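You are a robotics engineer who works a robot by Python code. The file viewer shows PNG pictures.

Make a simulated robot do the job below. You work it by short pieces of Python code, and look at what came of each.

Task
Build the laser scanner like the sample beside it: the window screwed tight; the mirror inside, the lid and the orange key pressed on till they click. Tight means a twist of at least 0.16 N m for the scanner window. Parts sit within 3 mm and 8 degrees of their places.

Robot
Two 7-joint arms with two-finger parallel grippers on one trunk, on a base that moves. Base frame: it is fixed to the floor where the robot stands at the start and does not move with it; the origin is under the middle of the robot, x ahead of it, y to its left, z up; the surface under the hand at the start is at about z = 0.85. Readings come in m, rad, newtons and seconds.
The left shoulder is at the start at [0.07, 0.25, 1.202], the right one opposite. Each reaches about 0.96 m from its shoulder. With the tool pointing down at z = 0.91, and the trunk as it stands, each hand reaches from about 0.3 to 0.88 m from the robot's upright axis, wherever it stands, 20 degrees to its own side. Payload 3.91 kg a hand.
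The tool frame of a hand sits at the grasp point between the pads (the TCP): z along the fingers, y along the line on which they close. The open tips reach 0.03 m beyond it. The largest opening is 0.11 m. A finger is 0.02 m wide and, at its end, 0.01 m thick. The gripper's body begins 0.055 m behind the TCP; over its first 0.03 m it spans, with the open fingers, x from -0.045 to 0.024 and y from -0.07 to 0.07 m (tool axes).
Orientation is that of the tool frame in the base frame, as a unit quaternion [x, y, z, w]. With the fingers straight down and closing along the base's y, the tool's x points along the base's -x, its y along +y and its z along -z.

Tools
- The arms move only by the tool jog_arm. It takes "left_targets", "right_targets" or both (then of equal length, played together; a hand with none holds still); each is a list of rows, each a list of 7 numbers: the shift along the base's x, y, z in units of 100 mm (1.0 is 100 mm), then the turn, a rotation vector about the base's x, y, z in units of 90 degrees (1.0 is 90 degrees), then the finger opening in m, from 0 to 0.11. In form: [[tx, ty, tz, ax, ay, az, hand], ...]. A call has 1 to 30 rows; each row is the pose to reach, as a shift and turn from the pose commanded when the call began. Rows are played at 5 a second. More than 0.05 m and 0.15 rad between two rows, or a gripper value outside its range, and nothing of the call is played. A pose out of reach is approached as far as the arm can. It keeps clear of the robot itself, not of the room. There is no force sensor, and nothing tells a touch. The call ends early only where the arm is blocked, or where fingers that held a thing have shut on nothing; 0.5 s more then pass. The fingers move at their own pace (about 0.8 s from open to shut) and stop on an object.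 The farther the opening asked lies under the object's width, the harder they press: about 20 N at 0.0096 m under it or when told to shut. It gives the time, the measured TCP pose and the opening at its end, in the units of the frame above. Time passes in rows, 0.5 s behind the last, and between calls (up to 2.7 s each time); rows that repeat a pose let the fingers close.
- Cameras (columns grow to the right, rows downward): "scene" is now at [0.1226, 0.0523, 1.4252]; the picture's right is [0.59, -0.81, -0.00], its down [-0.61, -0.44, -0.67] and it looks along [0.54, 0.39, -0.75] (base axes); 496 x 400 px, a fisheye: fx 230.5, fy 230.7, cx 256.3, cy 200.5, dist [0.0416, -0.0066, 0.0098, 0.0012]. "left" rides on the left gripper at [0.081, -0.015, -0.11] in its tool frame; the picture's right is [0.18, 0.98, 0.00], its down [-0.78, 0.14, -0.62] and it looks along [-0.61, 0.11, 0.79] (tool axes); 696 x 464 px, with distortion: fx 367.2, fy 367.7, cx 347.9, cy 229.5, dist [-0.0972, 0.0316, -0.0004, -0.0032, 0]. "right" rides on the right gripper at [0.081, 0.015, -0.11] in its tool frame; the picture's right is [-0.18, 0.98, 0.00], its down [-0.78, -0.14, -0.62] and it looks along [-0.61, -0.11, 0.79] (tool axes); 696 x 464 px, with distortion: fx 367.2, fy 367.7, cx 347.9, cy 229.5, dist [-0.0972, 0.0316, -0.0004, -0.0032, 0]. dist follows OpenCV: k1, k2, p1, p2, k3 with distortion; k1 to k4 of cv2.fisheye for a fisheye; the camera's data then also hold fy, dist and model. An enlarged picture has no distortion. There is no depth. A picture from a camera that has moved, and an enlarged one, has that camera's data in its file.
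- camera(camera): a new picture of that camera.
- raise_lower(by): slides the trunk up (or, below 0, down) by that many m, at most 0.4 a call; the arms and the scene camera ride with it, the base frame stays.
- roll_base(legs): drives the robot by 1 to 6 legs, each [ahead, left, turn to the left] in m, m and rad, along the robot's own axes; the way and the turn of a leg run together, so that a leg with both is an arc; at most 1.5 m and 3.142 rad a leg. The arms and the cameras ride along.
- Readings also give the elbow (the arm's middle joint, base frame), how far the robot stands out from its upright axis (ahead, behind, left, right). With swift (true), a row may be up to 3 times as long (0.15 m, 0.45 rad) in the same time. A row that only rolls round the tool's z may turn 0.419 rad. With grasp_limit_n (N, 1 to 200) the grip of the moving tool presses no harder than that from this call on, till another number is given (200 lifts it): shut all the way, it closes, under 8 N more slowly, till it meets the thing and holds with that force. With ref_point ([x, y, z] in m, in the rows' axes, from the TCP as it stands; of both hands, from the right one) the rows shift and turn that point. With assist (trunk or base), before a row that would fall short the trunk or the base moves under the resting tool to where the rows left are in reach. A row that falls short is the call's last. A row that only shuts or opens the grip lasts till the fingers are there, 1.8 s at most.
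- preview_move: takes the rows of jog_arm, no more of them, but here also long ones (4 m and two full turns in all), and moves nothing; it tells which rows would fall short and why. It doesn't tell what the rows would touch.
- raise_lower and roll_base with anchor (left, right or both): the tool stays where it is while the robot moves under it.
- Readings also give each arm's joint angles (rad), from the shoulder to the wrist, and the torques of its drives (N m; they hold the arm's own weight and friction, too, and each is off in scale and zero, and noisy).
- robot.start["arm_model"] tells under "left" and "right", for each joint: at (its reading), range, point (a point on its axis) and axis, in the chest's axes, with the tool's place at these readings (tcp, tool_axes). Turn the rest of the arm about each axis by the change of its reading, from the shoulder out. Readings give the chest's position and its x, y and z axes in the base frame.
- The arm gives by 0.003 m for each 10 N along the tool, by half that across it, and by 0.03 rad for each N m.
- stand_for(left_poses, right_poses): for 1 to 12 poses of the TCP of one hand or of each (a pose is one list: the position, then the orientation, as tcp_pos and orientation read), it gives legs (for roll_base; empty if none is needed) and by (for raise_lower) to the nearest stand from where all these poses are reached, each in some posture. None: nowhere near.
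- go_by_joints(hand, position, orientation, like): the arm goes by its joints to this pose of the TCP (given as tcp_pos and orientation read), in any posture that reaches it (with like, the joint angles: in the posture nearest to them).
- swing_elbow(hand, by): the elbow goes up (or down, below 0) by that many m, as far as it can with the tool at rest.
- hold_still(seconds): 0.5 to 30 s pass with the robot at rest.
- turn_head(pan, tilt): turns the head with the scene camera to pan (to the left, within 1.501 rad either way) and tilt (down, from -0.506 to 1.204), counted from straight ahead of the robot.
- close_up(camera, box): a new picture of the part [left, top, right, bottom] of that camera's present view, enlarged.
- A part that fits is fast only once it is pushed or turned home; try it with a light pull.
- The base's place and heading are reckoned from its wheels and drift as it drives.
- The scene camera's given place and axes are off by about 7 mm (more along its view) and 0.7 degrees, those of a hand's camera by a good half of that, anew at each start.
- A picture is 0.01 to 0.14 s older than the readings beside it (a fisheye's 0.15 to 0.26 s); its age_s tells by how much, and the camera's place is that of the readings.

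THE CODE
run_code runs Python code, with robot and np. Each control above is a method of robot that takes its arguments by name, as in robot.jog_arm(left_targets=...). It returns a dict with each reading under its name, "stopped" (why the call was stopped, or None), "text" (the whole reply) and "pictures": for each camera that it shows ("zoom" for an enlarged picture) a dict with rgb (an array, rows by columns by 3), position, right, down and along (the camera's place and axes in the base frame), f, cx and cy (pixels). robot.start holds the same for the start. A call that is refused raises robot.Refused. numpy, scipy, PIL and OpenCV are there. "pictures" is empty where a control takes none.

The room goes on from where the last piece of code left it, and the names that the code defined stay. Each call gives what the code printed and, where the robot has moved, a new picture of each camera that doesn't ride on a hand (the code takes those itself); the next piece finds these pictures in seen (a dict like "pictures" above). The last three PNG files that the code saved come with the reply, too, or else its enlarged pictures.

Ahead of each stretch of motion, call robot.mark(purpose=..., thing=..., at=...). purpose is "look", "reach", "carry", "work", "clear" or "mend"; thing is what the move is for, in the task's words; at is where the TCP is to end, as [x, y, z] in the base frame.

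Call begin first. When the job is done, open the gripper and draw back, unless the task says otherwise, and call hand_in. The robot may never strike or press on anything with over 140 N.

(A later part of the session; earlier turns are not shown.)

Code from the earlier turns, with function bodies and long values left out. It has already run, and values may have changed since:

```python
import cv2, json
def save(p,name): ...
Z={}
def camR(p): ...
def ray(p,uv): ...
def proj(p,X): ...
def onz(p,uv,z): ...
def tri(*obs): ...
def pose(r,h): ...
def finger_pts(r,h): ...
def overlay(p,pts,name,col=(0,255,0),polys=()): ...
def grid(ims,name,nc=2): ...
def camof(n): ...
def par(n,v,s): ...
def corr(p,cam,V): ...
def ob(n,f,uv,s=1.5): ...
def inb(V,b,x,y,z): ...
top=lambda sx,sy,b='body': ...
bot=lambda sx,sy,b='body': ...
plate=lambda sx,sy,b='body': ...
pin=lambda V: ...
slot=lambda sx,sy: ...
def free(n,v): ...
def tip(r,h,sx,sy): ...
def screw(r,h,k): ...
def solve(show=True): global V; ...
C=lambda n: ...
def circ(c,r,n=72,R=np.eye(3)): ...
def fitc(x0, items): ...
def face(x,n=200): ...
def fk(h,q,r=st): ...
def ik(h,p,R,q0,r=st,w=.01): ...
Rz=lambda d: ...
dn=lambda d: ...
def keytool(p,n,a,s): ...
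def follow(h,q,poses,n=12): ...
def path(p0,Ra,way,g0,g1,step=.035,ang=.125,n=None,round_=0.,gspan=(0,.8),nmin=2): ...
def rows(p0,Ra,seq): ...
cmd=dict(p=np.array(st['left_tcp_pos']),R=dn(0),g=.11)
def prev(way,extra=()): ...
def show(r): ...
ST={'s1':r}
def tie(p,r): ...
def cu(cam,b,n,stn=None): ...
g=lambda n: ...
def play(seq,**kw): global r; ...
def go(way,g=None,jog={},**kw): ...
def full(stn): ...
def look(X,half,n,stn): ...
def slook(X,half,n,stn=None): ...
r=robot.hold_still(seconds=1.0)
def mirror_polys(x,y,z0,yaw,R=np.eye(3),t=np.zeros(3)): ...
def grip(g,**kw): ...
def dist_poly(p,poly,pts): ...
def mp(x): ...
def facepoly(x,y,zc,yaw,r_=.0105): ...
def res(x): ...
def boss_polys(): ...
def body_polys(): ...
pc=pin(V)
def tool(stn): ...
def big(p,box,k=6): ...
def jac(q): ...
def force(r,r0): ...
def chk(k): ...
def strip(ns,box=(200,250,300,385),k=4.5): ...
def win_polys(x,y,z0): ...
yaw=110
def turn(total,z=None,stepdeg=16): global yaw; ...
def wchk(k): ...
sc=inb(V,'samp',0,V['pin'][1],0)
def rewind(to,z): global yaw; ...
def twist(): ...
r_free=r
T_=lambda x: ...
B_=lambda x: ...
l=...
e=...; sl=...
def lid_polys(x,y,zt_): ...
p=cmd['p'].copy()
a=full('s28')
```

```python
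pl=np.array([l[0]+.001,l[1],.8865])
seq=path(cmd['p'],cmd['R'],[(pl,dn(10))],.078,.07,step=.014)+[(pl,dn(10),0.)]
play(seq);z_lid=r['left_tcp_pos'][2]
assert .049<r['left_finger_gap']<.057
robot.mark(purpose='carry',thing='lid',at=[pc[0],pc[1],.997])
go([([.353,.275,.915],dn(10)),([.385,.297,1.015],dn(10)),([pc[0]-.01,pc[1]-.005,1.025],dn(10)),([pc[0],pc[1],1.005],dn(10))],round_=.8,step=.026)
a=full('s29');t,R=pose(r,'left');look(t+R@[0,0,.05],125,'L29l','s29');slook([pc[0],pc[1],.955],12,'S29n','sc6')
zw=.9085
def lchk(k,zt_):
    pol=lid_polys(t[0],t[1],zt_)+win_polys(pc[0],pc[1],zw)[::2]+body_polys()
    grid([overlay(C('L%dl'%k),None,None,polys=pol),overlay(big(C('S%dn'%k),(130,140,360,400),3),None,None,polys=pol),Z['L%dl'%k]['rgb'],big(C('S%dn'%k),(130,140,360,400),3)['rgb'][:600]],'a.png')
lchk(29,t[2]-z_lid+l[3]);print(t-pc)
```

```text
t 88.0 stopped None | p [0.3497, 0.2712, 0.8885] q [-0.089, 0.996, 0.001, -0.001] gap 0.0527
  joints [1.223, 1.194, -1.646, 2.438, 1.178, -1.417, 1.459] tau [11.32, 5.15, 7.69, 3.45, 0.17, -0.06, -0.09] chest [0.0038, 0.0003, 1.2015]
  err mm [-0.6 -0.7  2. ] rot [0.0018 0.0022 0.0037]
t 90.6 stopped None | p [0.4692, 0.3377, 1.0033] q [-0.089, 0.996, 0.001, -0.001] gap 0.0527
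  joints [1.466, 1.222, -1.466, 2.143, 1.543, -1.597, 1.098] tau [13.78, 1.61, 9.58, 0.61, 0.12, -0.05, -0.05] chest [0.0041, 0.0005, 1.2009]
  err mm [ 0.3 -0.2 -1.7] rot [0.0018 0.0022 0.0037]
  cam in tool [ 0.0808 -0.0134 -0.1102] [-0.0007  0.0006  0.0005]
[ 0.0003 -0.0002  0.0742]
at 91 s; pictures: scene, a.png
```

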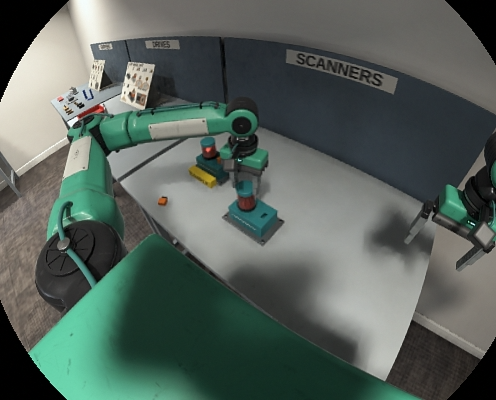

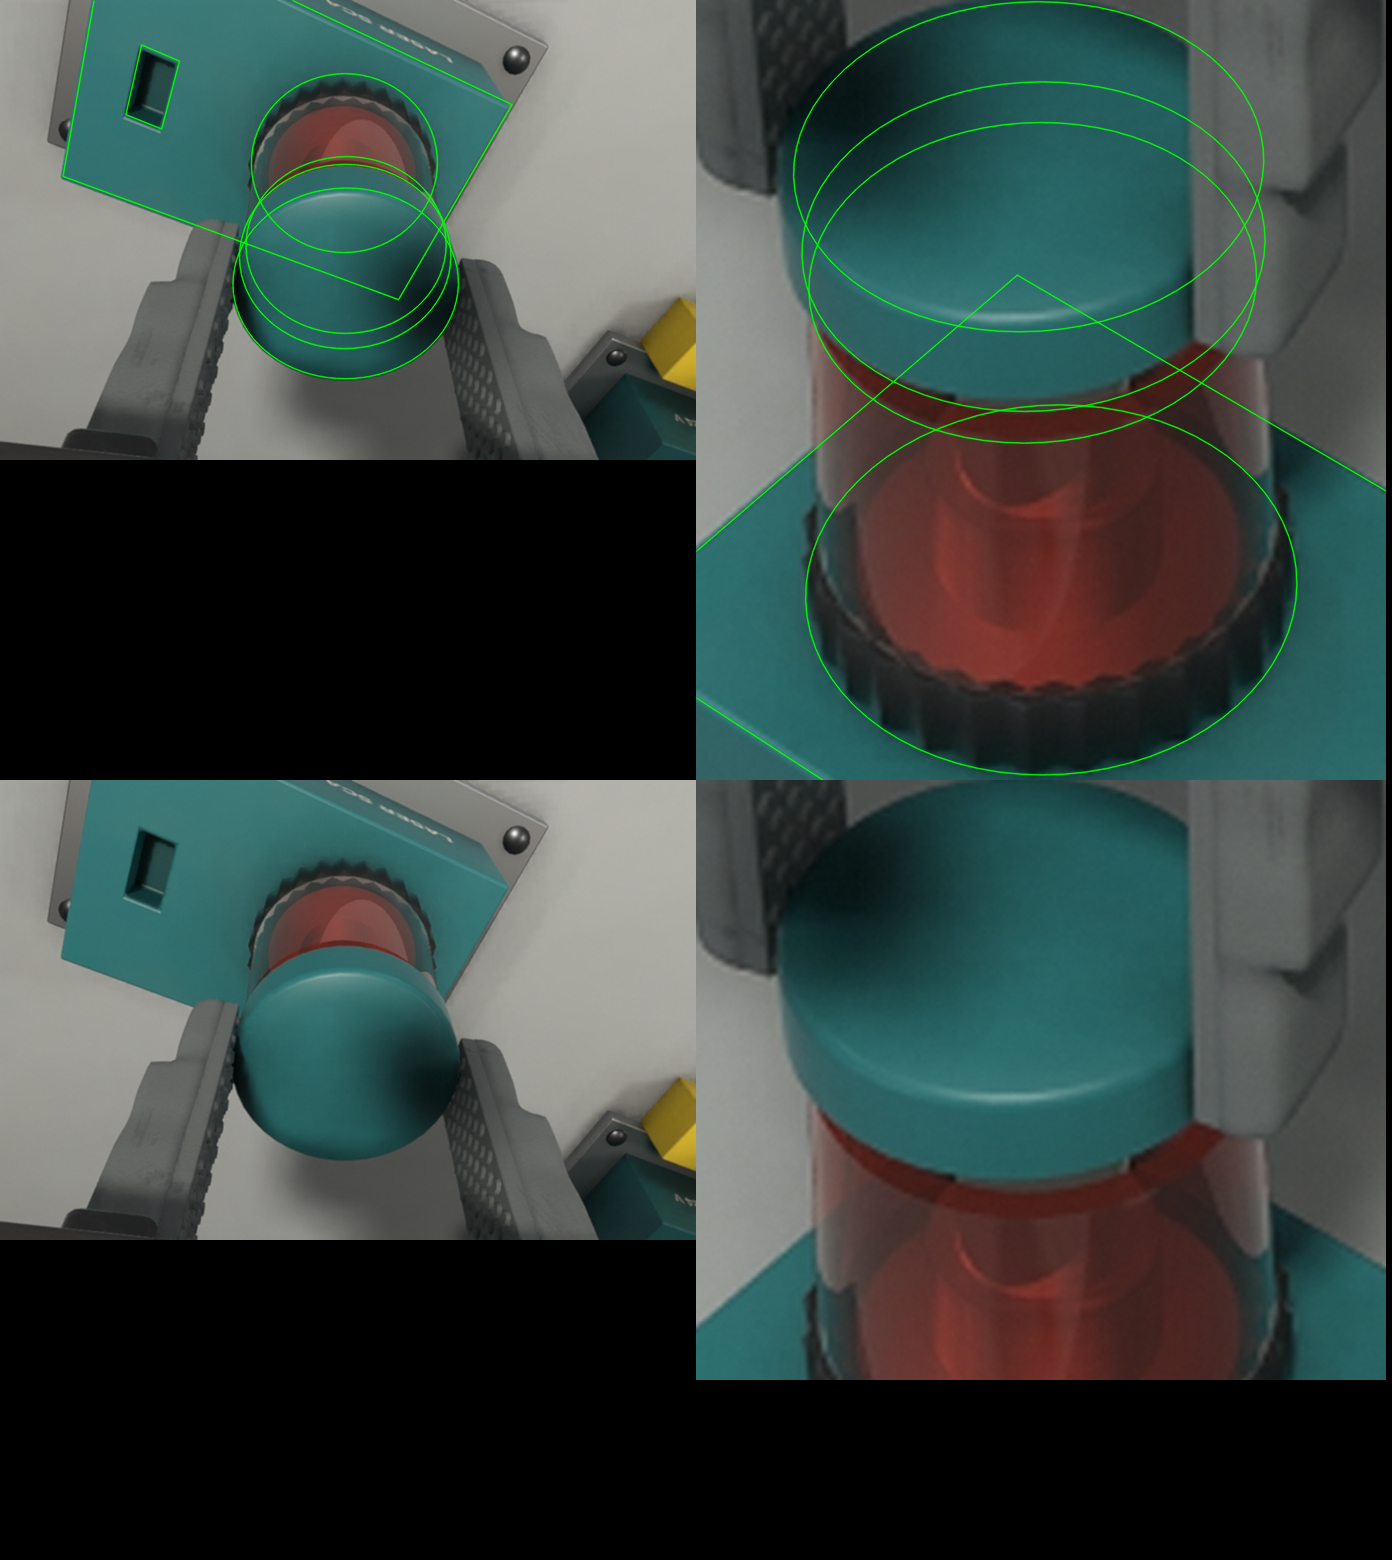

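```python
r_free=r;p=cmd['p']+[0,-.0002,0]
robot.mark(purpose='work',thing='lid',at=[p[0],p[1],.9975])
play([(np.array([p[0],p[1],z]),cmd['R'],0) for z in(1.004,1.0025,1.001,.999,.997,.995,.9935)]);print('force',force(r,r_free))
def lc(k):
    global t,R
    full('s%d'%k);t,R=pose(r,'left');look(t+R@[0,0,.04],90,'L%dl'%k,'s%d'%k);slook([pc[0],pc[1],.955],12,'S%dn'%k,'sc6');print(t-pc)
lc(30);lchk(30,t[2]-z_lid+l[3])
```

```text
t 92.3 stopped None | p [0.4681, 0.3378, 0.9976] q [-0.089, 0.996, 0.0, 0.002] gap 0.0527
  joints [1.45, 1.223, -1.47, 2.145, 1.524, -1.58, 1.096] tau [8.92, 2.67, 6.24, 1.16, 0.56, -0.28, -0.13] chest [0.0038, -0.0, 1.2011]
  err mm [-0.8  0.1  4.1] rot [ 0.0003 -0.004   0.0037]
force [-2.6 -0.  -9.3]
  cam in tool [ 0.0802 -0.0128 -0.1077] [-0.0001 -0.0008  0.0005]
[-0.0008 -0.0001  0.0685]
at 92 s; pictures: scene, a.png
```

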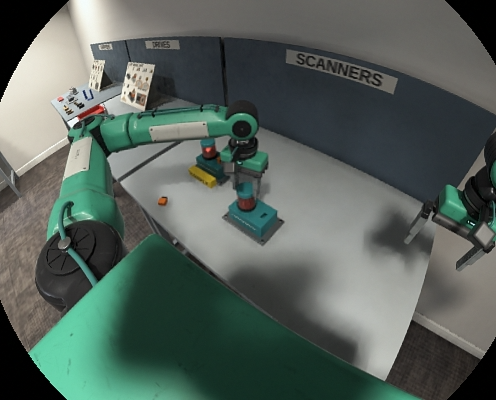

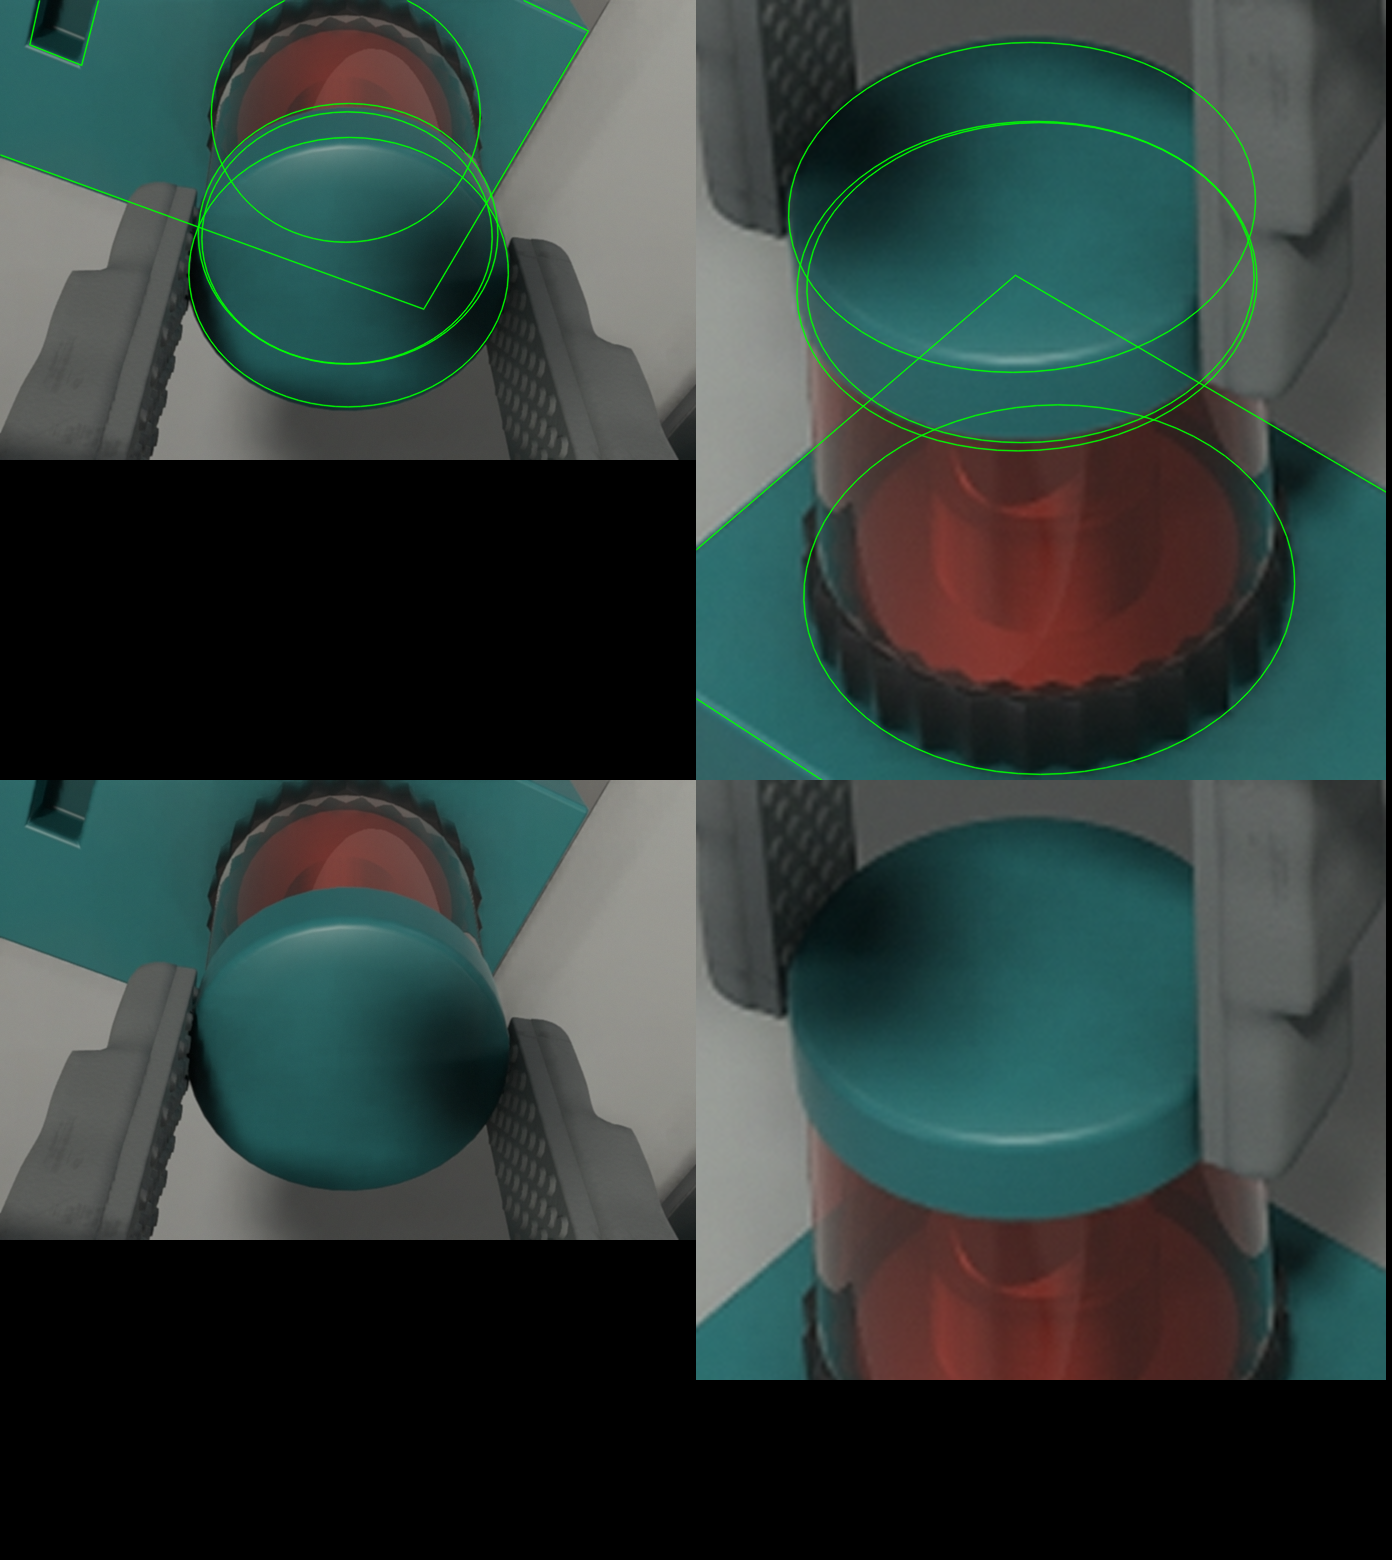

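```python
play([(np.array([p[0],p[1],z]),cmd['R'],0) for z in(.9915,.9895,.988)]);print('force',force(r,r_free))
lc(31);grid(strip(['S29n','S30n','S31n'],box=(155,140,305,320),k=3),'a.png',3);grid([Z['L30l']['rgb'],Z['L31l']['rgb']],'b.png')
```

```text
t 93.1 stopped None | p [0.4698, 0.3375, 0.9956] q [-0.089, 0.996, -0.001, 0.003] gap 0.0527
  joints [1.449, 1.222, -1.47, 2.143, 1.518, -1.578, 1.098] tau [5.96, 1.88, 3.53, 2.13, 1.2, -0.25, -0.02] chest [0.0034, 0.0011, 1.2003]
  err mm [ 0.9 -0.2  7.6] rot [-0.0015 -0.0062  0.0037]
force [ -5.   -2.1 -15.9]
  cam in tool [ 0.08   -0.0126 -0.1096] [-0.0034  0.0005 -0.0001]
[ 0.0009 -0.0004  0.0665]
at 93 s; pictures: scene, a.png, b.png
```

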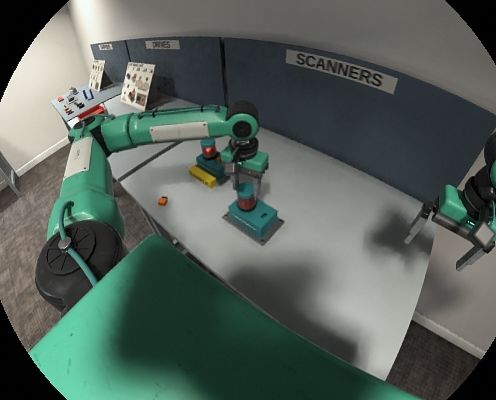

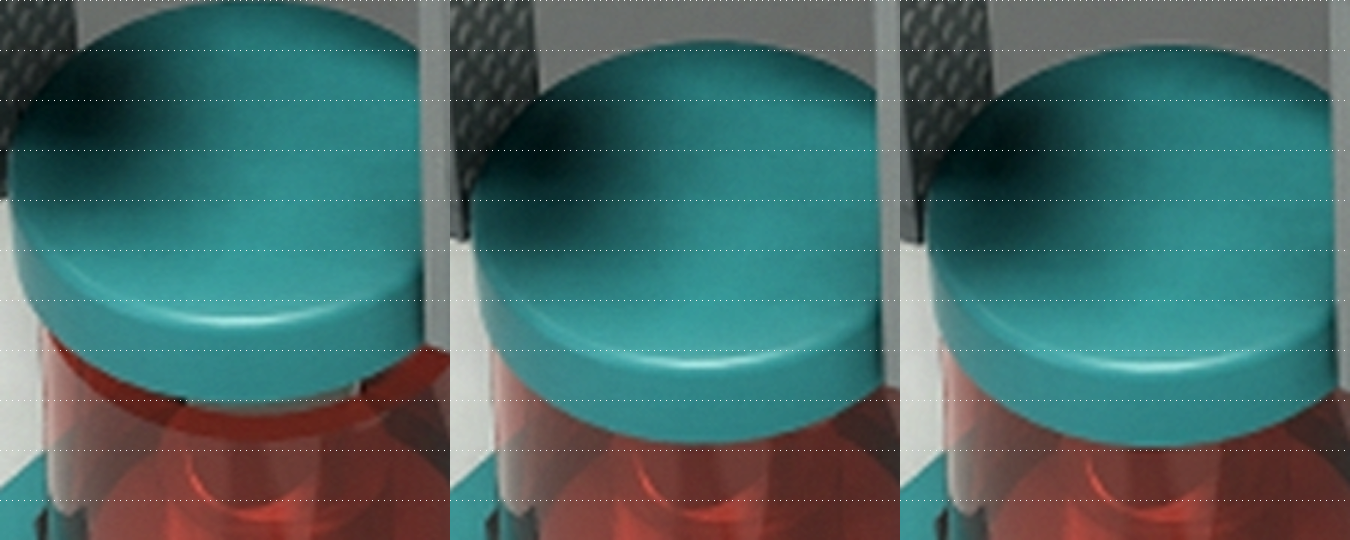

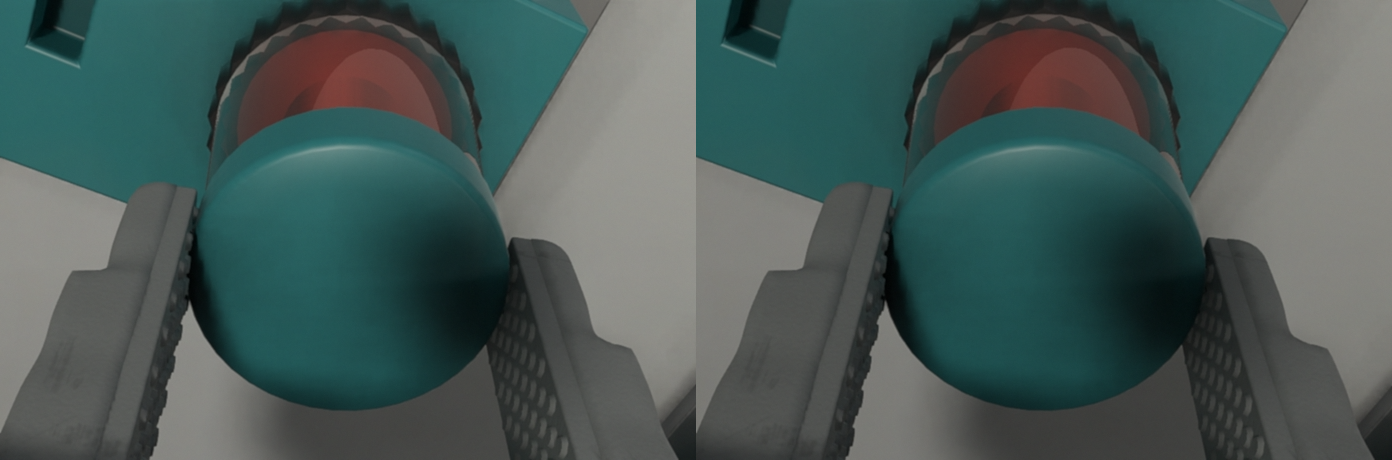

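```python
play([(np.array([p[0]+.0006,p[1]+.0002,z]),cmd['R'],0) for z in(.986,.984,.9825)]);print('force',force(r,r_free))
lc(32);grid(strip(['S30n','S31n','S32n'],box=(155,140,345,320),k=2.4),'a.png',3);grid([Z['L31l']['rgb'],Z['L32l']['rgb']],'b.png')
```

```text
t 94.0 stopped None | p [0.4696, 0.3373, 0.9932] q [-0.087, 0.996, 0.002, 0.003] gap 0.0527
  joints [1.442, 1.216, -1.471, 2.138, 1.511, -1.576, 1.094] tau [4.46, 0.33, 2.24, 0.24, 0.74, 0.74, -0.05] chest [0.0013, -0.0002, 1.2009]
  err mm [ 0.1 -0.6 10.7] rot [ 0.0045 -0.0056 -0.0003]
force [  0.7  -4.3 -23. ]
  cam in tool [ 0.0807 -0.0123 -0.1094] [-0.0019  0.001  -0.002 ]
[ 0.0007 -0.0006  0.0641]
at 94 s; pictures: scene, a.png, b.png
```

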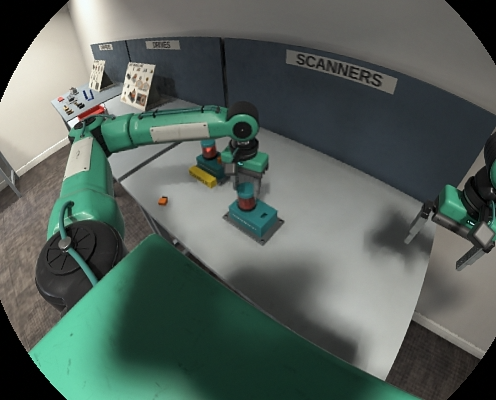

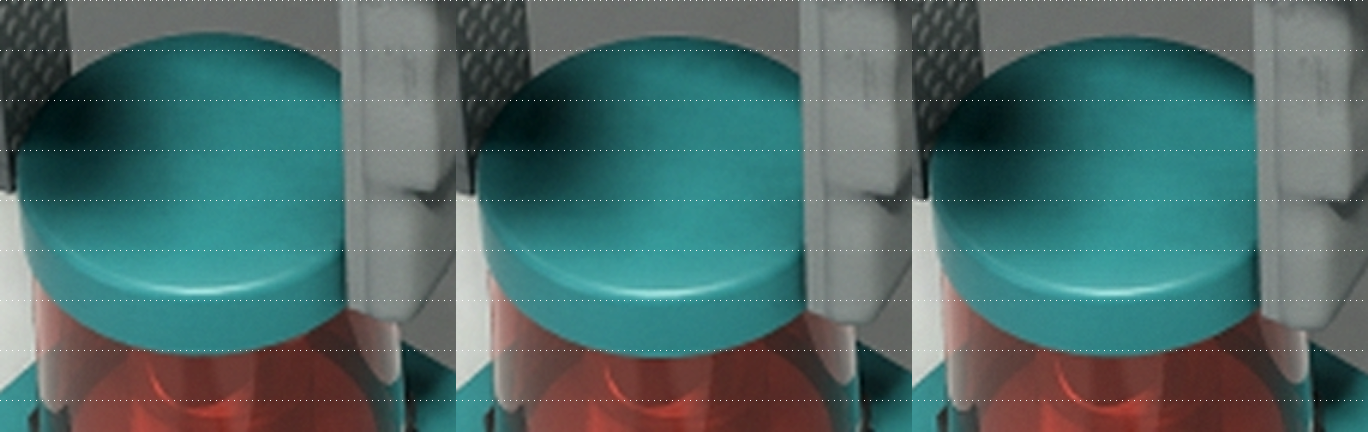

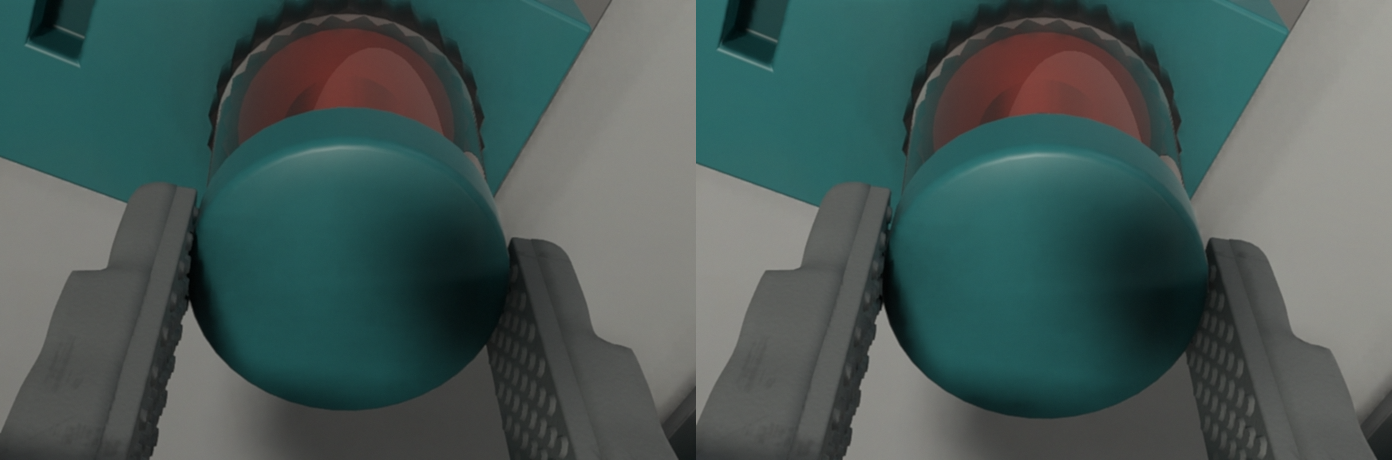

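```python
p=cmd['p'].copy()
robot.mark(purpose='work',thing='lid',at=[p[0],p[1],.997])
play([(np.array([p[0],p[1],z]),cmd['R'],0) for z in(.988,.993,.9955,.997)]);print('force',force(r,r_free))
lc(33);grid(strip(['S31n','S32n','S33n'],box=(155,140,345,320),k=2.4),'a.png',3);grid([Z['L32l']['rgb'],Z['L33l']['rgb']],'b.png')
```

```text
t 95.3 stopped None | p [0.4701, 0.337, 0.999] q [-0.088, 0.996, 0.0, -0.001] gap 0.0528
  joints [1.45, 1.22, -1.461, 2.14, 1.531, -1.588, 1.096] tau [13.4, 1.61, 9.52, 0.24, 0.15, -0.11, -0.09] chest [0.0044, 0.0007, 1.1998]
  err mm [ 0.6 -0.9  2. ] rot [-0.0002  0.002   0.0017]
force [-0.1  0.3 -0.4]
  cam in tool [ 0.0798 -0.0125 -0.1096] [-0.0015  0.0012 -0.002 ]
[ 0.0012 -0.0009  0.0699]
at 95 s; pictures: scene, a.png, b.png
```

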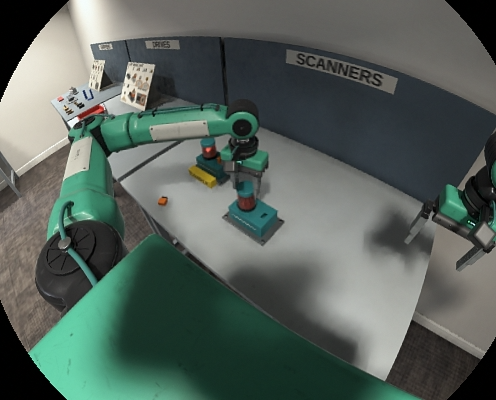

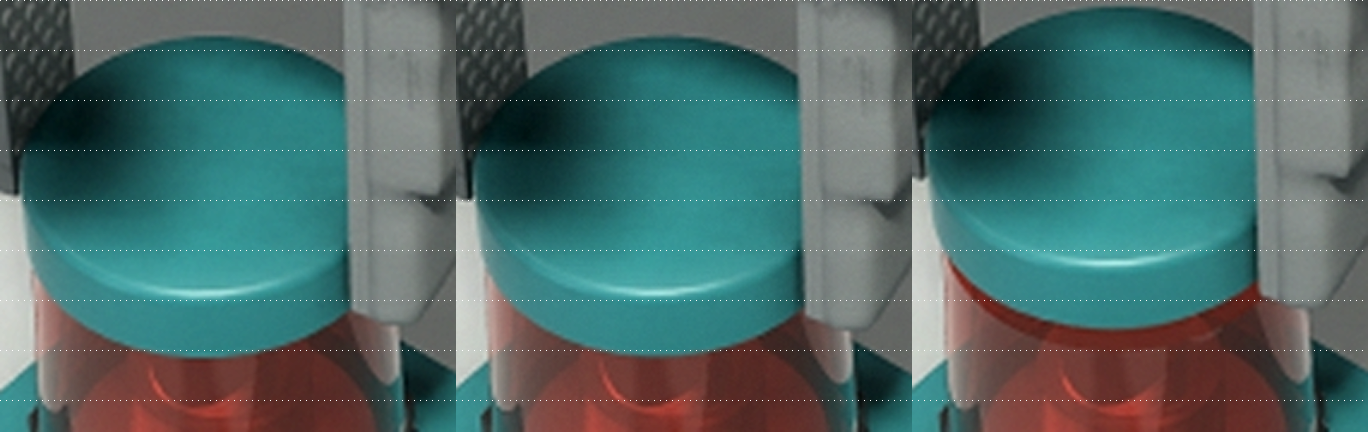

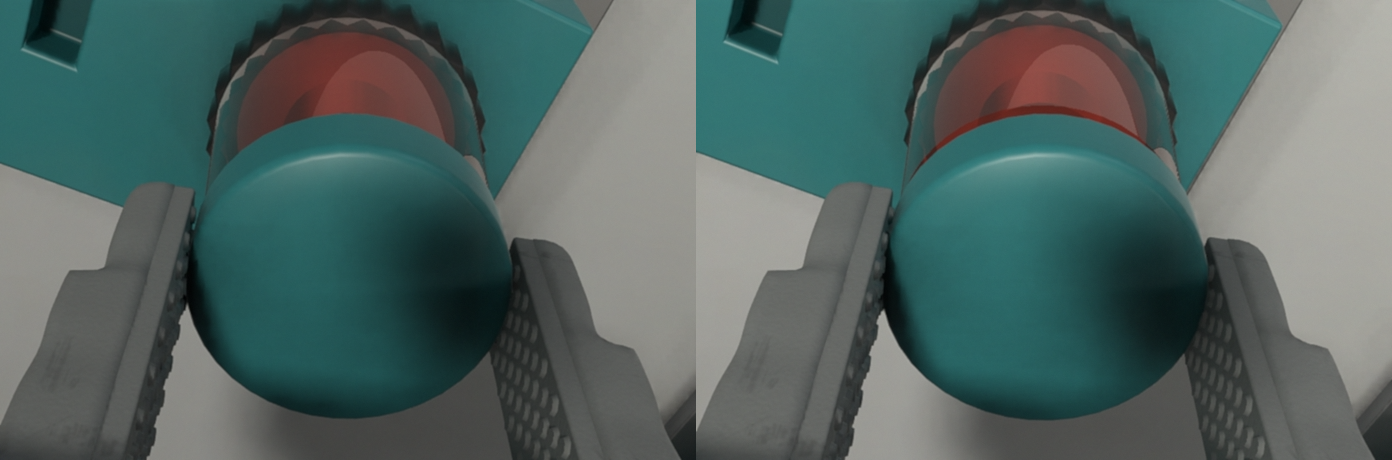

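```python
p=np.array([pc[0],pc[1],0.])
robot.mark(purpose='mend',thing='lid',at=[p[0],p[1],.9935])
play([(np.array([p[0],p[1],z]),cmd['R'],0) for z in(1.001,1.008,1.014,1.016,1.015,1.011,1.006,1.002,.9995,.9975,.9955,.9935,.9915)]);print('force',force(r,r_free))
lc(34);grid(strip(['S31n','S32n','S34n'],box=(155,140,345,320),k=2.4),'a.png',3);grid([Z['L32l']['rgb'],Z['L34l']['rgb']],'b.png')
```

```text
t 98.0 stopped None | p [0.469, 0.3384, 0.9933] q [-0.09, 0.996, 0.003, 0.003] gap 0.0528
  joints [1.431, 1.222, -1.456, 2.147, 1.515, -1.583, 1.101] tau [10.18, 0.93, 6.39, 1.79, 1.27, 0.15, -0.03] chest [0.0042, 0.0004, 1.2]
  err mm [0.1 0.5 1.8] rot [ 0.0065 -0.0055  0.0057]
force [-3.8 -3.8 -7.6]
  cam in tool [ 0.081  -0.0131 -0.1102] [0.0018 0.0012 0.    ]
[0.0001 0.0005 0.0642]
at 98 s; pictures: scene, a.png, b.png
```

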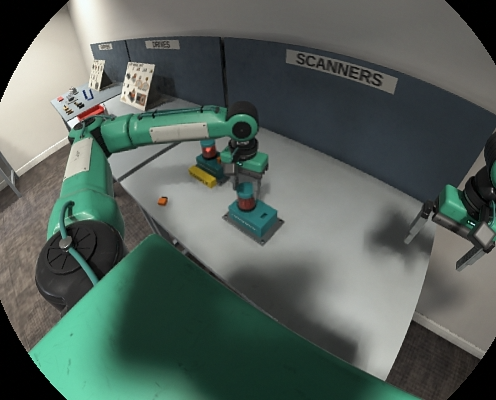

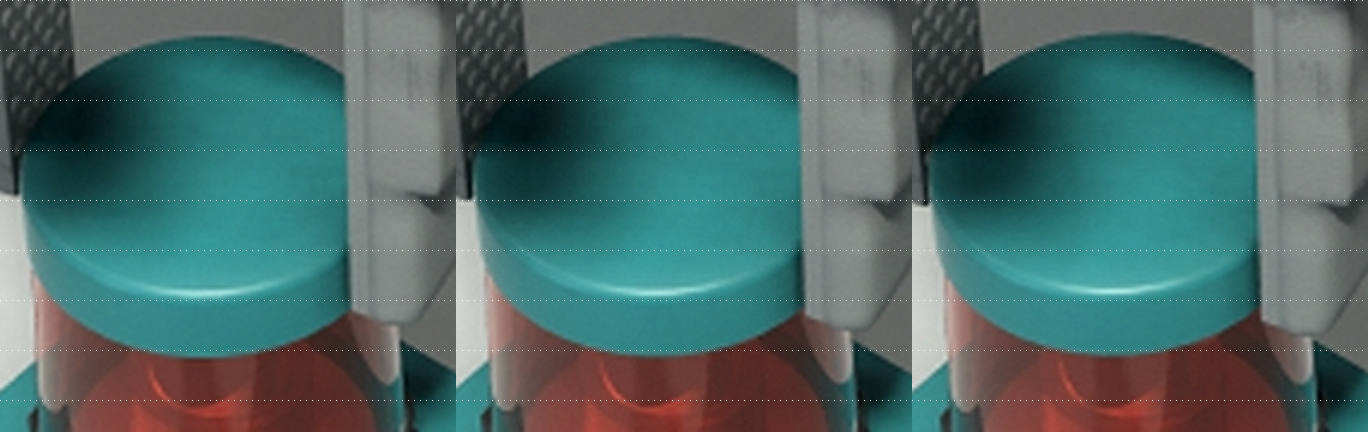

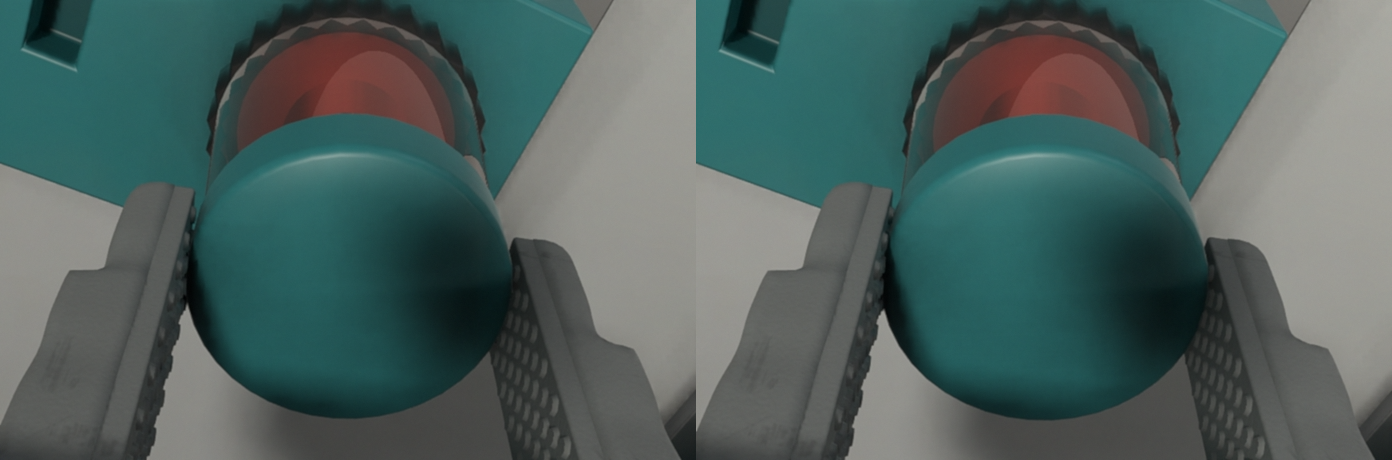

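```python
zs=lambda L_:[(np.array([p[0],p[1],z]),cmd['R'],g_) for z,g_ in L_]
robot.mark(purpose='work',thing='lid',at=[p[0],p[1],1.006])
play(zs([(.993,.05),(.993,.064),(.997,.064),(1.006,.064),(1.013,.06),(1.014,.035),(1.014,.016)]));r_free=r
lc(35)
play(zs([(z,.016) for z in(1.010,1.006,1.002,.998,.994,.991,.989)]));print('force',force(r,r_free))
lc(36);grid(strip(['S32n','S35n','S36n'],box=(155,140,345,320),k=2.4),'a.png',3);grid([Z['L35l']['rgb'],Z['L36l']['rgb']],'b.png')
```

```text
t 100.3 stopped None | p [0.4685, 0.3375, 1.0147] q [-0.087, 0.996, -0.001, 0.0] gap 0.0161
  joints [1.477, 1.222, -1.452, 2.145, 1.559, -1.611, 1.096] tau [13.23, 1.46, 9.61, -0.08, 0.2, -0.05, -0.08] chest [0.0041, 0.001, 1.2024]
  err mm [-0.4 -0.4  0.7] rot [-0.002  -0.0002 -0.0003]
  cam in tool [ 0.0814 -0.0131 -0.1096] [-0.0002  0.0038 -0.0011]
[-0.0004 -0.0004  0.0856]
t 101.9 stopped None | p [0.4674, 0.3377, 1.0094] q [-0.087, 0.996, 0.001, 0.004] gap 0.0162
  joints [1.456, 1.218, -1.454, 2.136, 1.536, -1.599, 1.089] tau [-3.29, -2.37, -3.96, 0.63, 0.61, 1.54, -0.09] chest [0.0002, -0.0003, 1.2032]
  err mm [-1.5 -0.2 20.4] rot [ 0.0027 -0.0078 -0.0003]
force [  3.4  -7.9 -42.7]
  cam in tool [ 0.0787 -0.0136 -0.1086] [-0.0013  0.0035 -0.0004]
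[-0.0015 -0.0002  0.0803]
at 102 s; pictures: scene, a.png, b.png
```

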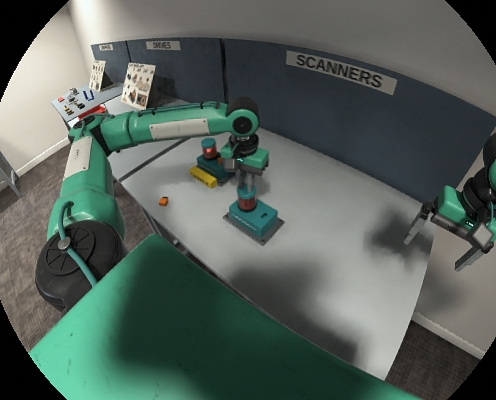

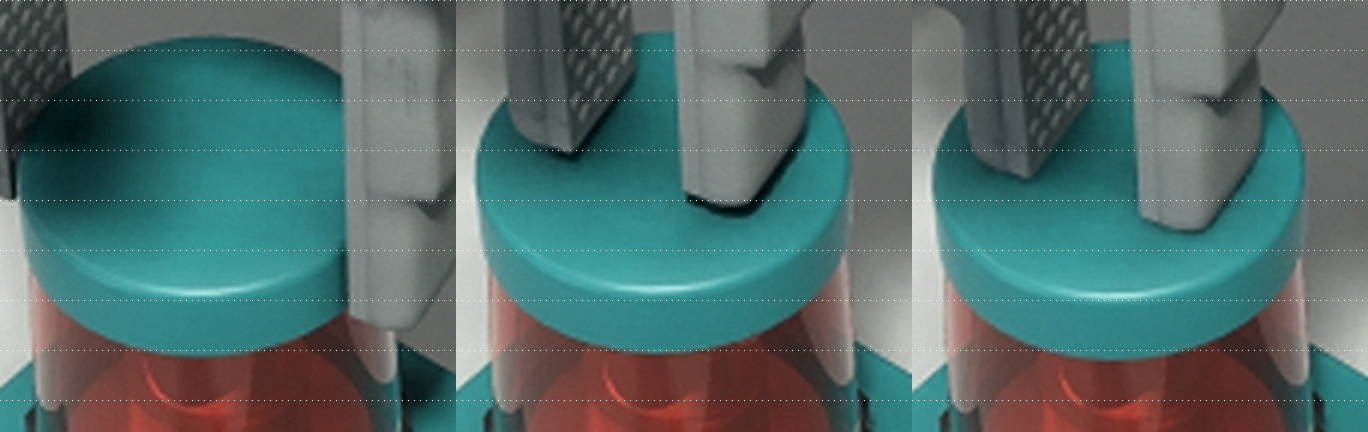

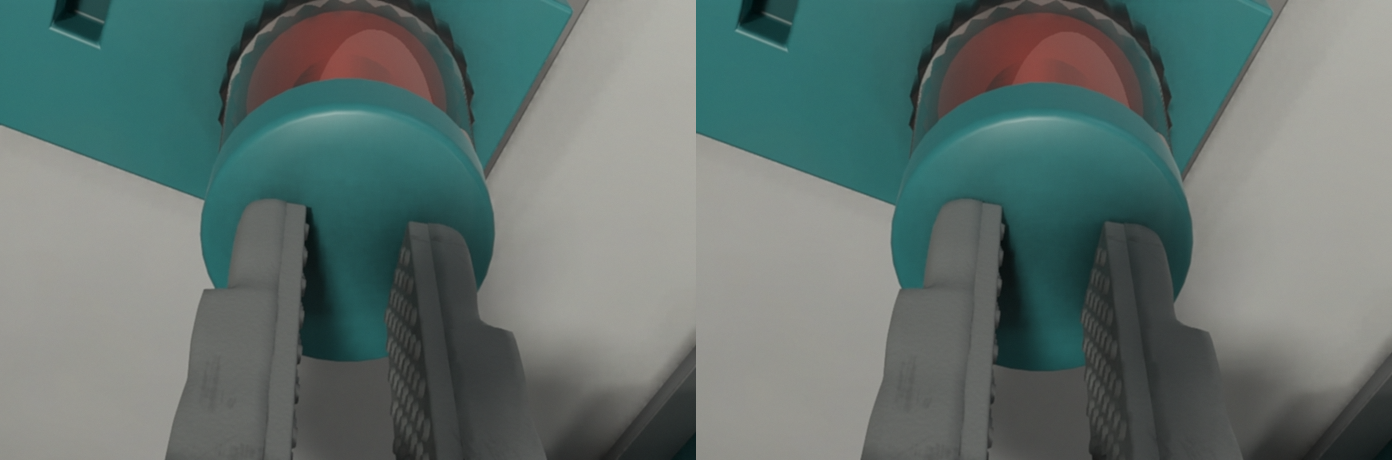

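```python
robot.mark(purpose='work',thing='lid',at=[p[0],p[1],1.002])
play(zs([(.997,.016),(1.007,.016),(1.014,.016),(1.015,.04),(1.015,.066),(1.013,.066),(1.006,.066),(1.001,.066),(.999,.066),(.999,0)]));r_free=r
lc(37)
play(zs([(1.0005,0),(1.002,0)]));print('force',force(r,r_free))
lc(38);grid(strip(['S35n','S37n','S38n'],box=(155,140,345,320),k=2.4),'a.png',3);grid([Z['L37l']['rgb'],Z['L38l']['rgb']],'b.png')
```

```text
t 105.3 stopped None | p [0.4684, 0.3395, 0.9986] q [-0.087, 0.996, 0.001, -0.001] gap 0.0525
  joints [1.435, 1.22, -1.45, 2.143, 1.525, -1.59, 1.094] tau [13.59, 2.25, 9.77, -0.15, -0.07, -0.12, -0.08] chest [0.0032, 0.0019, 1.2035]
  err mm [-0.5  1.6 -0.4] rot [ 0.0018  0.0022 -0.0003]
  cam in tool [ 0.0805 -0.0156 -0.1097] [-0.0012  0.0013 -0.0003]
[-0.0005  0.0016  0.0695]
t 106.2 stopped None | p [0.4672, 0.3386, 1.0035] q [-0.087, 0.996, 0.0, -0.001] gap 0.0525
  joints [1.44, 1.222, -1.445, 2.145, 1.534, -1.597, 1.094] tau [13.2, 2.55, 9.65, 0.49, 0.12, 0.01, -0.07] chest [0.0034, 0.002, 1.2035]
  err mm [-1.7  0.7  1.5] rot [-0.0002  0.002  -0.0003]
force [-0.6 -1.  -0.3]
  cam in tool [ 0.0797 -0.0144 -0.1094] [-0.0006 -0.0008 -0.0009]
[-0.0017  0.0007  0.0744]
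at 106 s; pictures: scene, a.png, b.png
```

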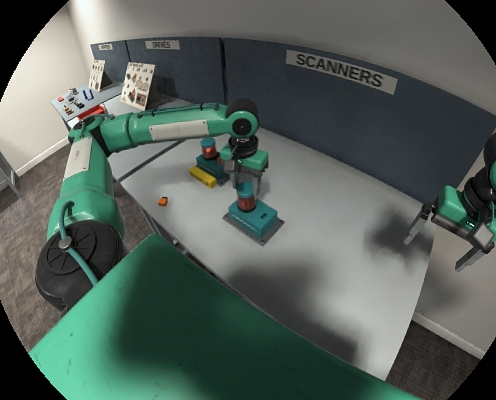

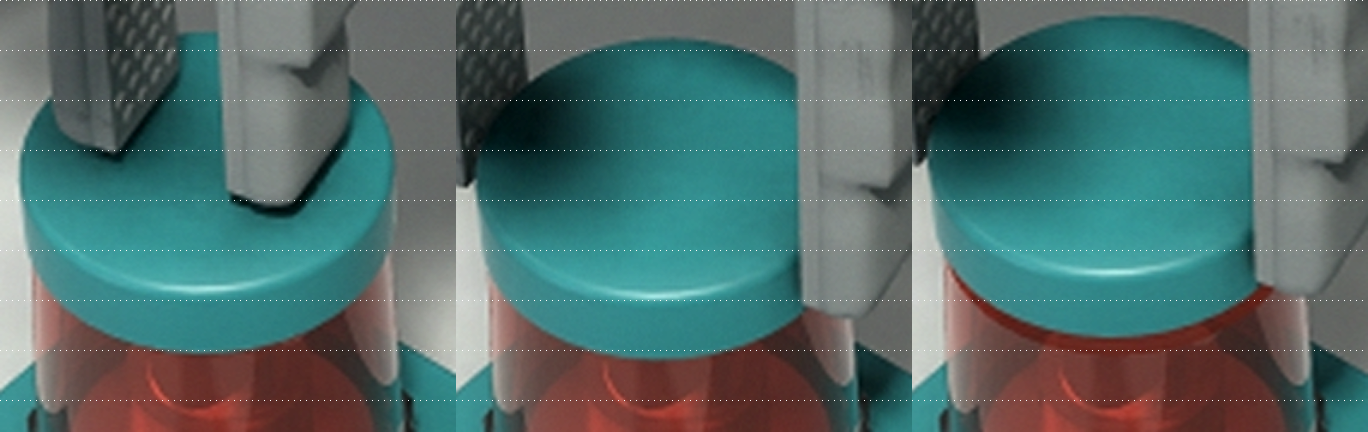

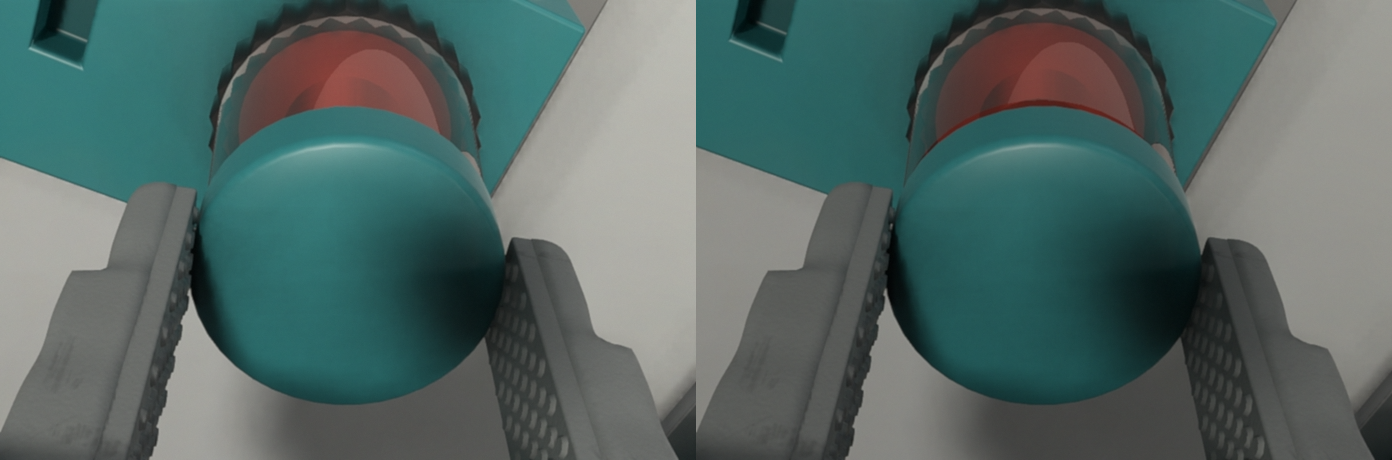

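```python
from scipy.ndimage import gaussian_filter1d, map_coordinates
def align(n,refn='S30n'):
    A=g(refn);B=g(n);mask=np.zeros(A.shape,np.uint8);mask[385:490,40:480]=1
    W=np.eye(2,3,dtype=np.float32);_,W=cv2.findTransformECC(A,B,W,cv2.MOTION_TRANSLATION,(3,200,1e-6),mask,3);return W[:,2]
def lid_edge(n):
    sh=align(n);im=Z[n]['rgb'].astype(float);d=im[...,1]-im[...,0];ys=np.arange(265,300,.1);out=[]
    for x0 in(195,240,280):
        pr_=np.mean([map_coordinates(d,[ys+sh[1],np.full_like(ys,x+sh[0])],order=1) for x in range(x0-2,x0+3)],0)
        hi,lo=pr_[:10].mean(),pr_[-20:].mean();out.append(ys[np.argmax(pr_<(hi+lo)/2)])
    ys=np.arange(135,170,.1);pr_=np.mean([map_coordinates(d,[ys+sh[1],np.full_like(ys,x+sh[0])],order=1) for x in range(235,242)],0)
    out.append(ys[np.argmax(pr_>(pr_[:20].mean()+pr_[-60:].mean())/2)])
    return np.round(out,1),sh.round(2)
for k in(30,31,32,34,35,36,37): print(k,*lid_edge('S%dn'%k),ST['s%d'%k]['left_joint torques'][:3],ST['s%d'%k]['left_tcp_pos'])
print('px per mm',(proj(C('S30n'),[pc[0]-.02,pc[1]-.017,.963])-proj(C('S30n'),[pc[0]-.02,pc[1]-.017,.964])))
```

```text
30 [277.6 286.  277.3 153. ] [0. 0.] [8.92, 2.67, 6.24] [0.4681, 0.3378, 0.9976]
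31 [277.8 287.4 279.2 154.3] [ 0.4  -0.24] [5.96, 1.88, 3.53] [0.4698, 0.3375, 0.9956]
32 [277.8 287.2 279.2 155.1] [ 1.5 -1.3] [4.46, 0.33, 2.24] [0.4696, 0.3373, 0.9932]
34 [277.5 286.2 277.4 153.3] [-0.13  0.34] [10.18, 0.93, 6.39] [0.469, 0.3384, 0.9933]
35 [275.7 285.3 277.1 151.7] [0.86 3.44] [13.23, 1.46, 9.61] [0.4685, 0.3375, 1.0147]
36 [278.5 288.5 280.2 155.9] [4.09 1.66] [-3.29, -2.37, -3.96] [0.4674, 0.3377, 1.0094]
37 [278.2 287.6 279.4 155.1] [0.64 3.23] [13.59, 2.25, 9.77] [0.4684, 0.3395, 0.9986]
px per mm [[0.1216 2.001 ]]
at 106 s; pictures: none, as the robot has not moved
```

```python
r_free=ST['s38'];p=np.array([pc[0]+.0003,pc[1]+.0002,0.])
robot.mark(purpose='mend',thing='lid',at=[p[0],p[1],.999])
play(zs([(z,0) for z in(1.008,1.02,1.032,1.038,1.036,1.027,1.017,1.011,1.007,1.0045,1.0025,1.0005,.9985)]));f_=force(r,r_free);print('force',f_)
lc(39);print(lid_edge('S39n'),lid_edge('S39n')[0].mean())
if lid_edge('S39n')[0].mean()>246:
    robot.mark(purpose='work',thing='lid',at=[p[0],p[1],.999])
    play(zs([(z,0) for z in(.996,.9935,.9915,.9895)]));print('force',force(r,r_free))
    lc(40);print(lid_edge('S40n'),lid_edge('S40n')[0].mean())
    grid(strip(['S37n','S39n','S40n'],box=(155,140,345,320),k=2.4),'a.png',3);grid([Z['L39l']['rgb'],Z['L40l']['rgb']],'b.png')
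```

```text
t 108.9 stopped None | p [0.4683, 0.3382, 0.9997] q [-0.087, 0.996, 0.0, -0.002] gap 0.0525
  joints [1.452, 1.222, -1.464, 2.14, 1.534, -1.587, 1.091] tau [11.95, 2.99, 8.53, 0.1, -0.04, -0.03, -0.07] chest [0.0041, 0.0014, 1.2025]
  err mm [-0.9  0.1  1.2] rot [-0.0003  0.004  -0.0003]
force [ 0.5  0.8 -3.4]
  cam in tool [ 0.0791 -0.0142 -0.1105] [ 0.0003 -0.0003 -0.0009]
[-0.0006  0.0003  0.0706]
(array([271.9, 280.9, 272.2, 148.3]), array([0.68, 1.72], dtype=float32)) 243.325
at 109 s; pictures: scene, 265_zoom.png, 266_zoom.png
```

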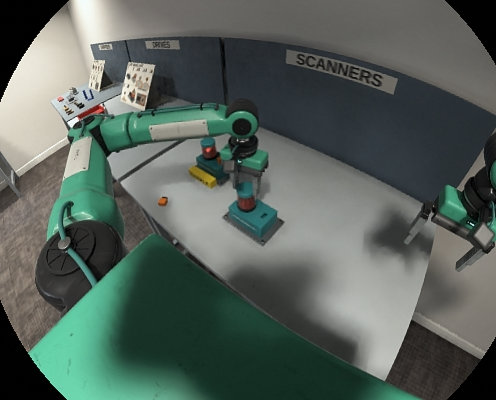

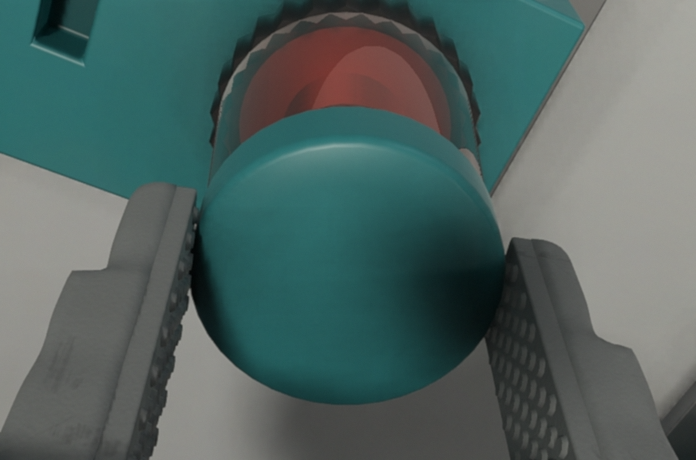

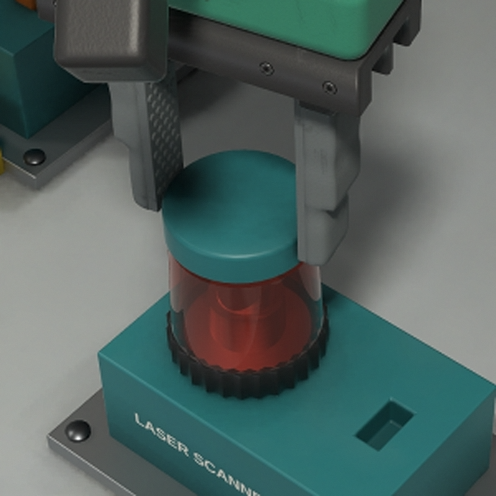

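```python
robot.mark(purpose='work',thing='lid',at=[p[0],p[1],.999])
p=p+[-.0003,.0003,0]
play(zs([(z,0) for z in(.997,.9955,.9935,.9915,.9895,.988)]));print('force',force(r,r_free))
lc(40);print(lid_edge('S40n'),lid_edge('S40n')[0].mean())
grid(strip(['S37n','S39n','S40n'],box=(155,140,345,320),k=2.4),'a.png',3);grid([Z['L37l']['rgb'],Z['L40l']['rgb']],'b.png')
```

```text
t 110.4 stopped None | p [0.4688, 0.3372, 0.9989] q [-0.085, 0.996, 0.0, 0.0] gap 0.0526
  joints [1.443, 1.218, -1.464, 2.136, 1.524, -1.581, 1.086] tau [5.2, 0.41, 2.63, -1.23, -0.34, 0.7, -0.02] chest [0.0018, -0.0006, 1.2028]
  err mm [-0.1 -1.2 10.9] rot [ 0.      0.     -0.0043]
force [  4.6  -1.5 -23. ]
  cam in tool [ 0.0813 -0.0123 -0.1093] [-0.0021 -0.0007 -0.0015]
[-0.0001 -0.0007  0.0698]
(array([277.9, 287.7, 279.5, 155.7]), array([2.96, 0.56], dtype=float32)) 250.2
at 110 s; pictures: scene, a.png, b.png
```

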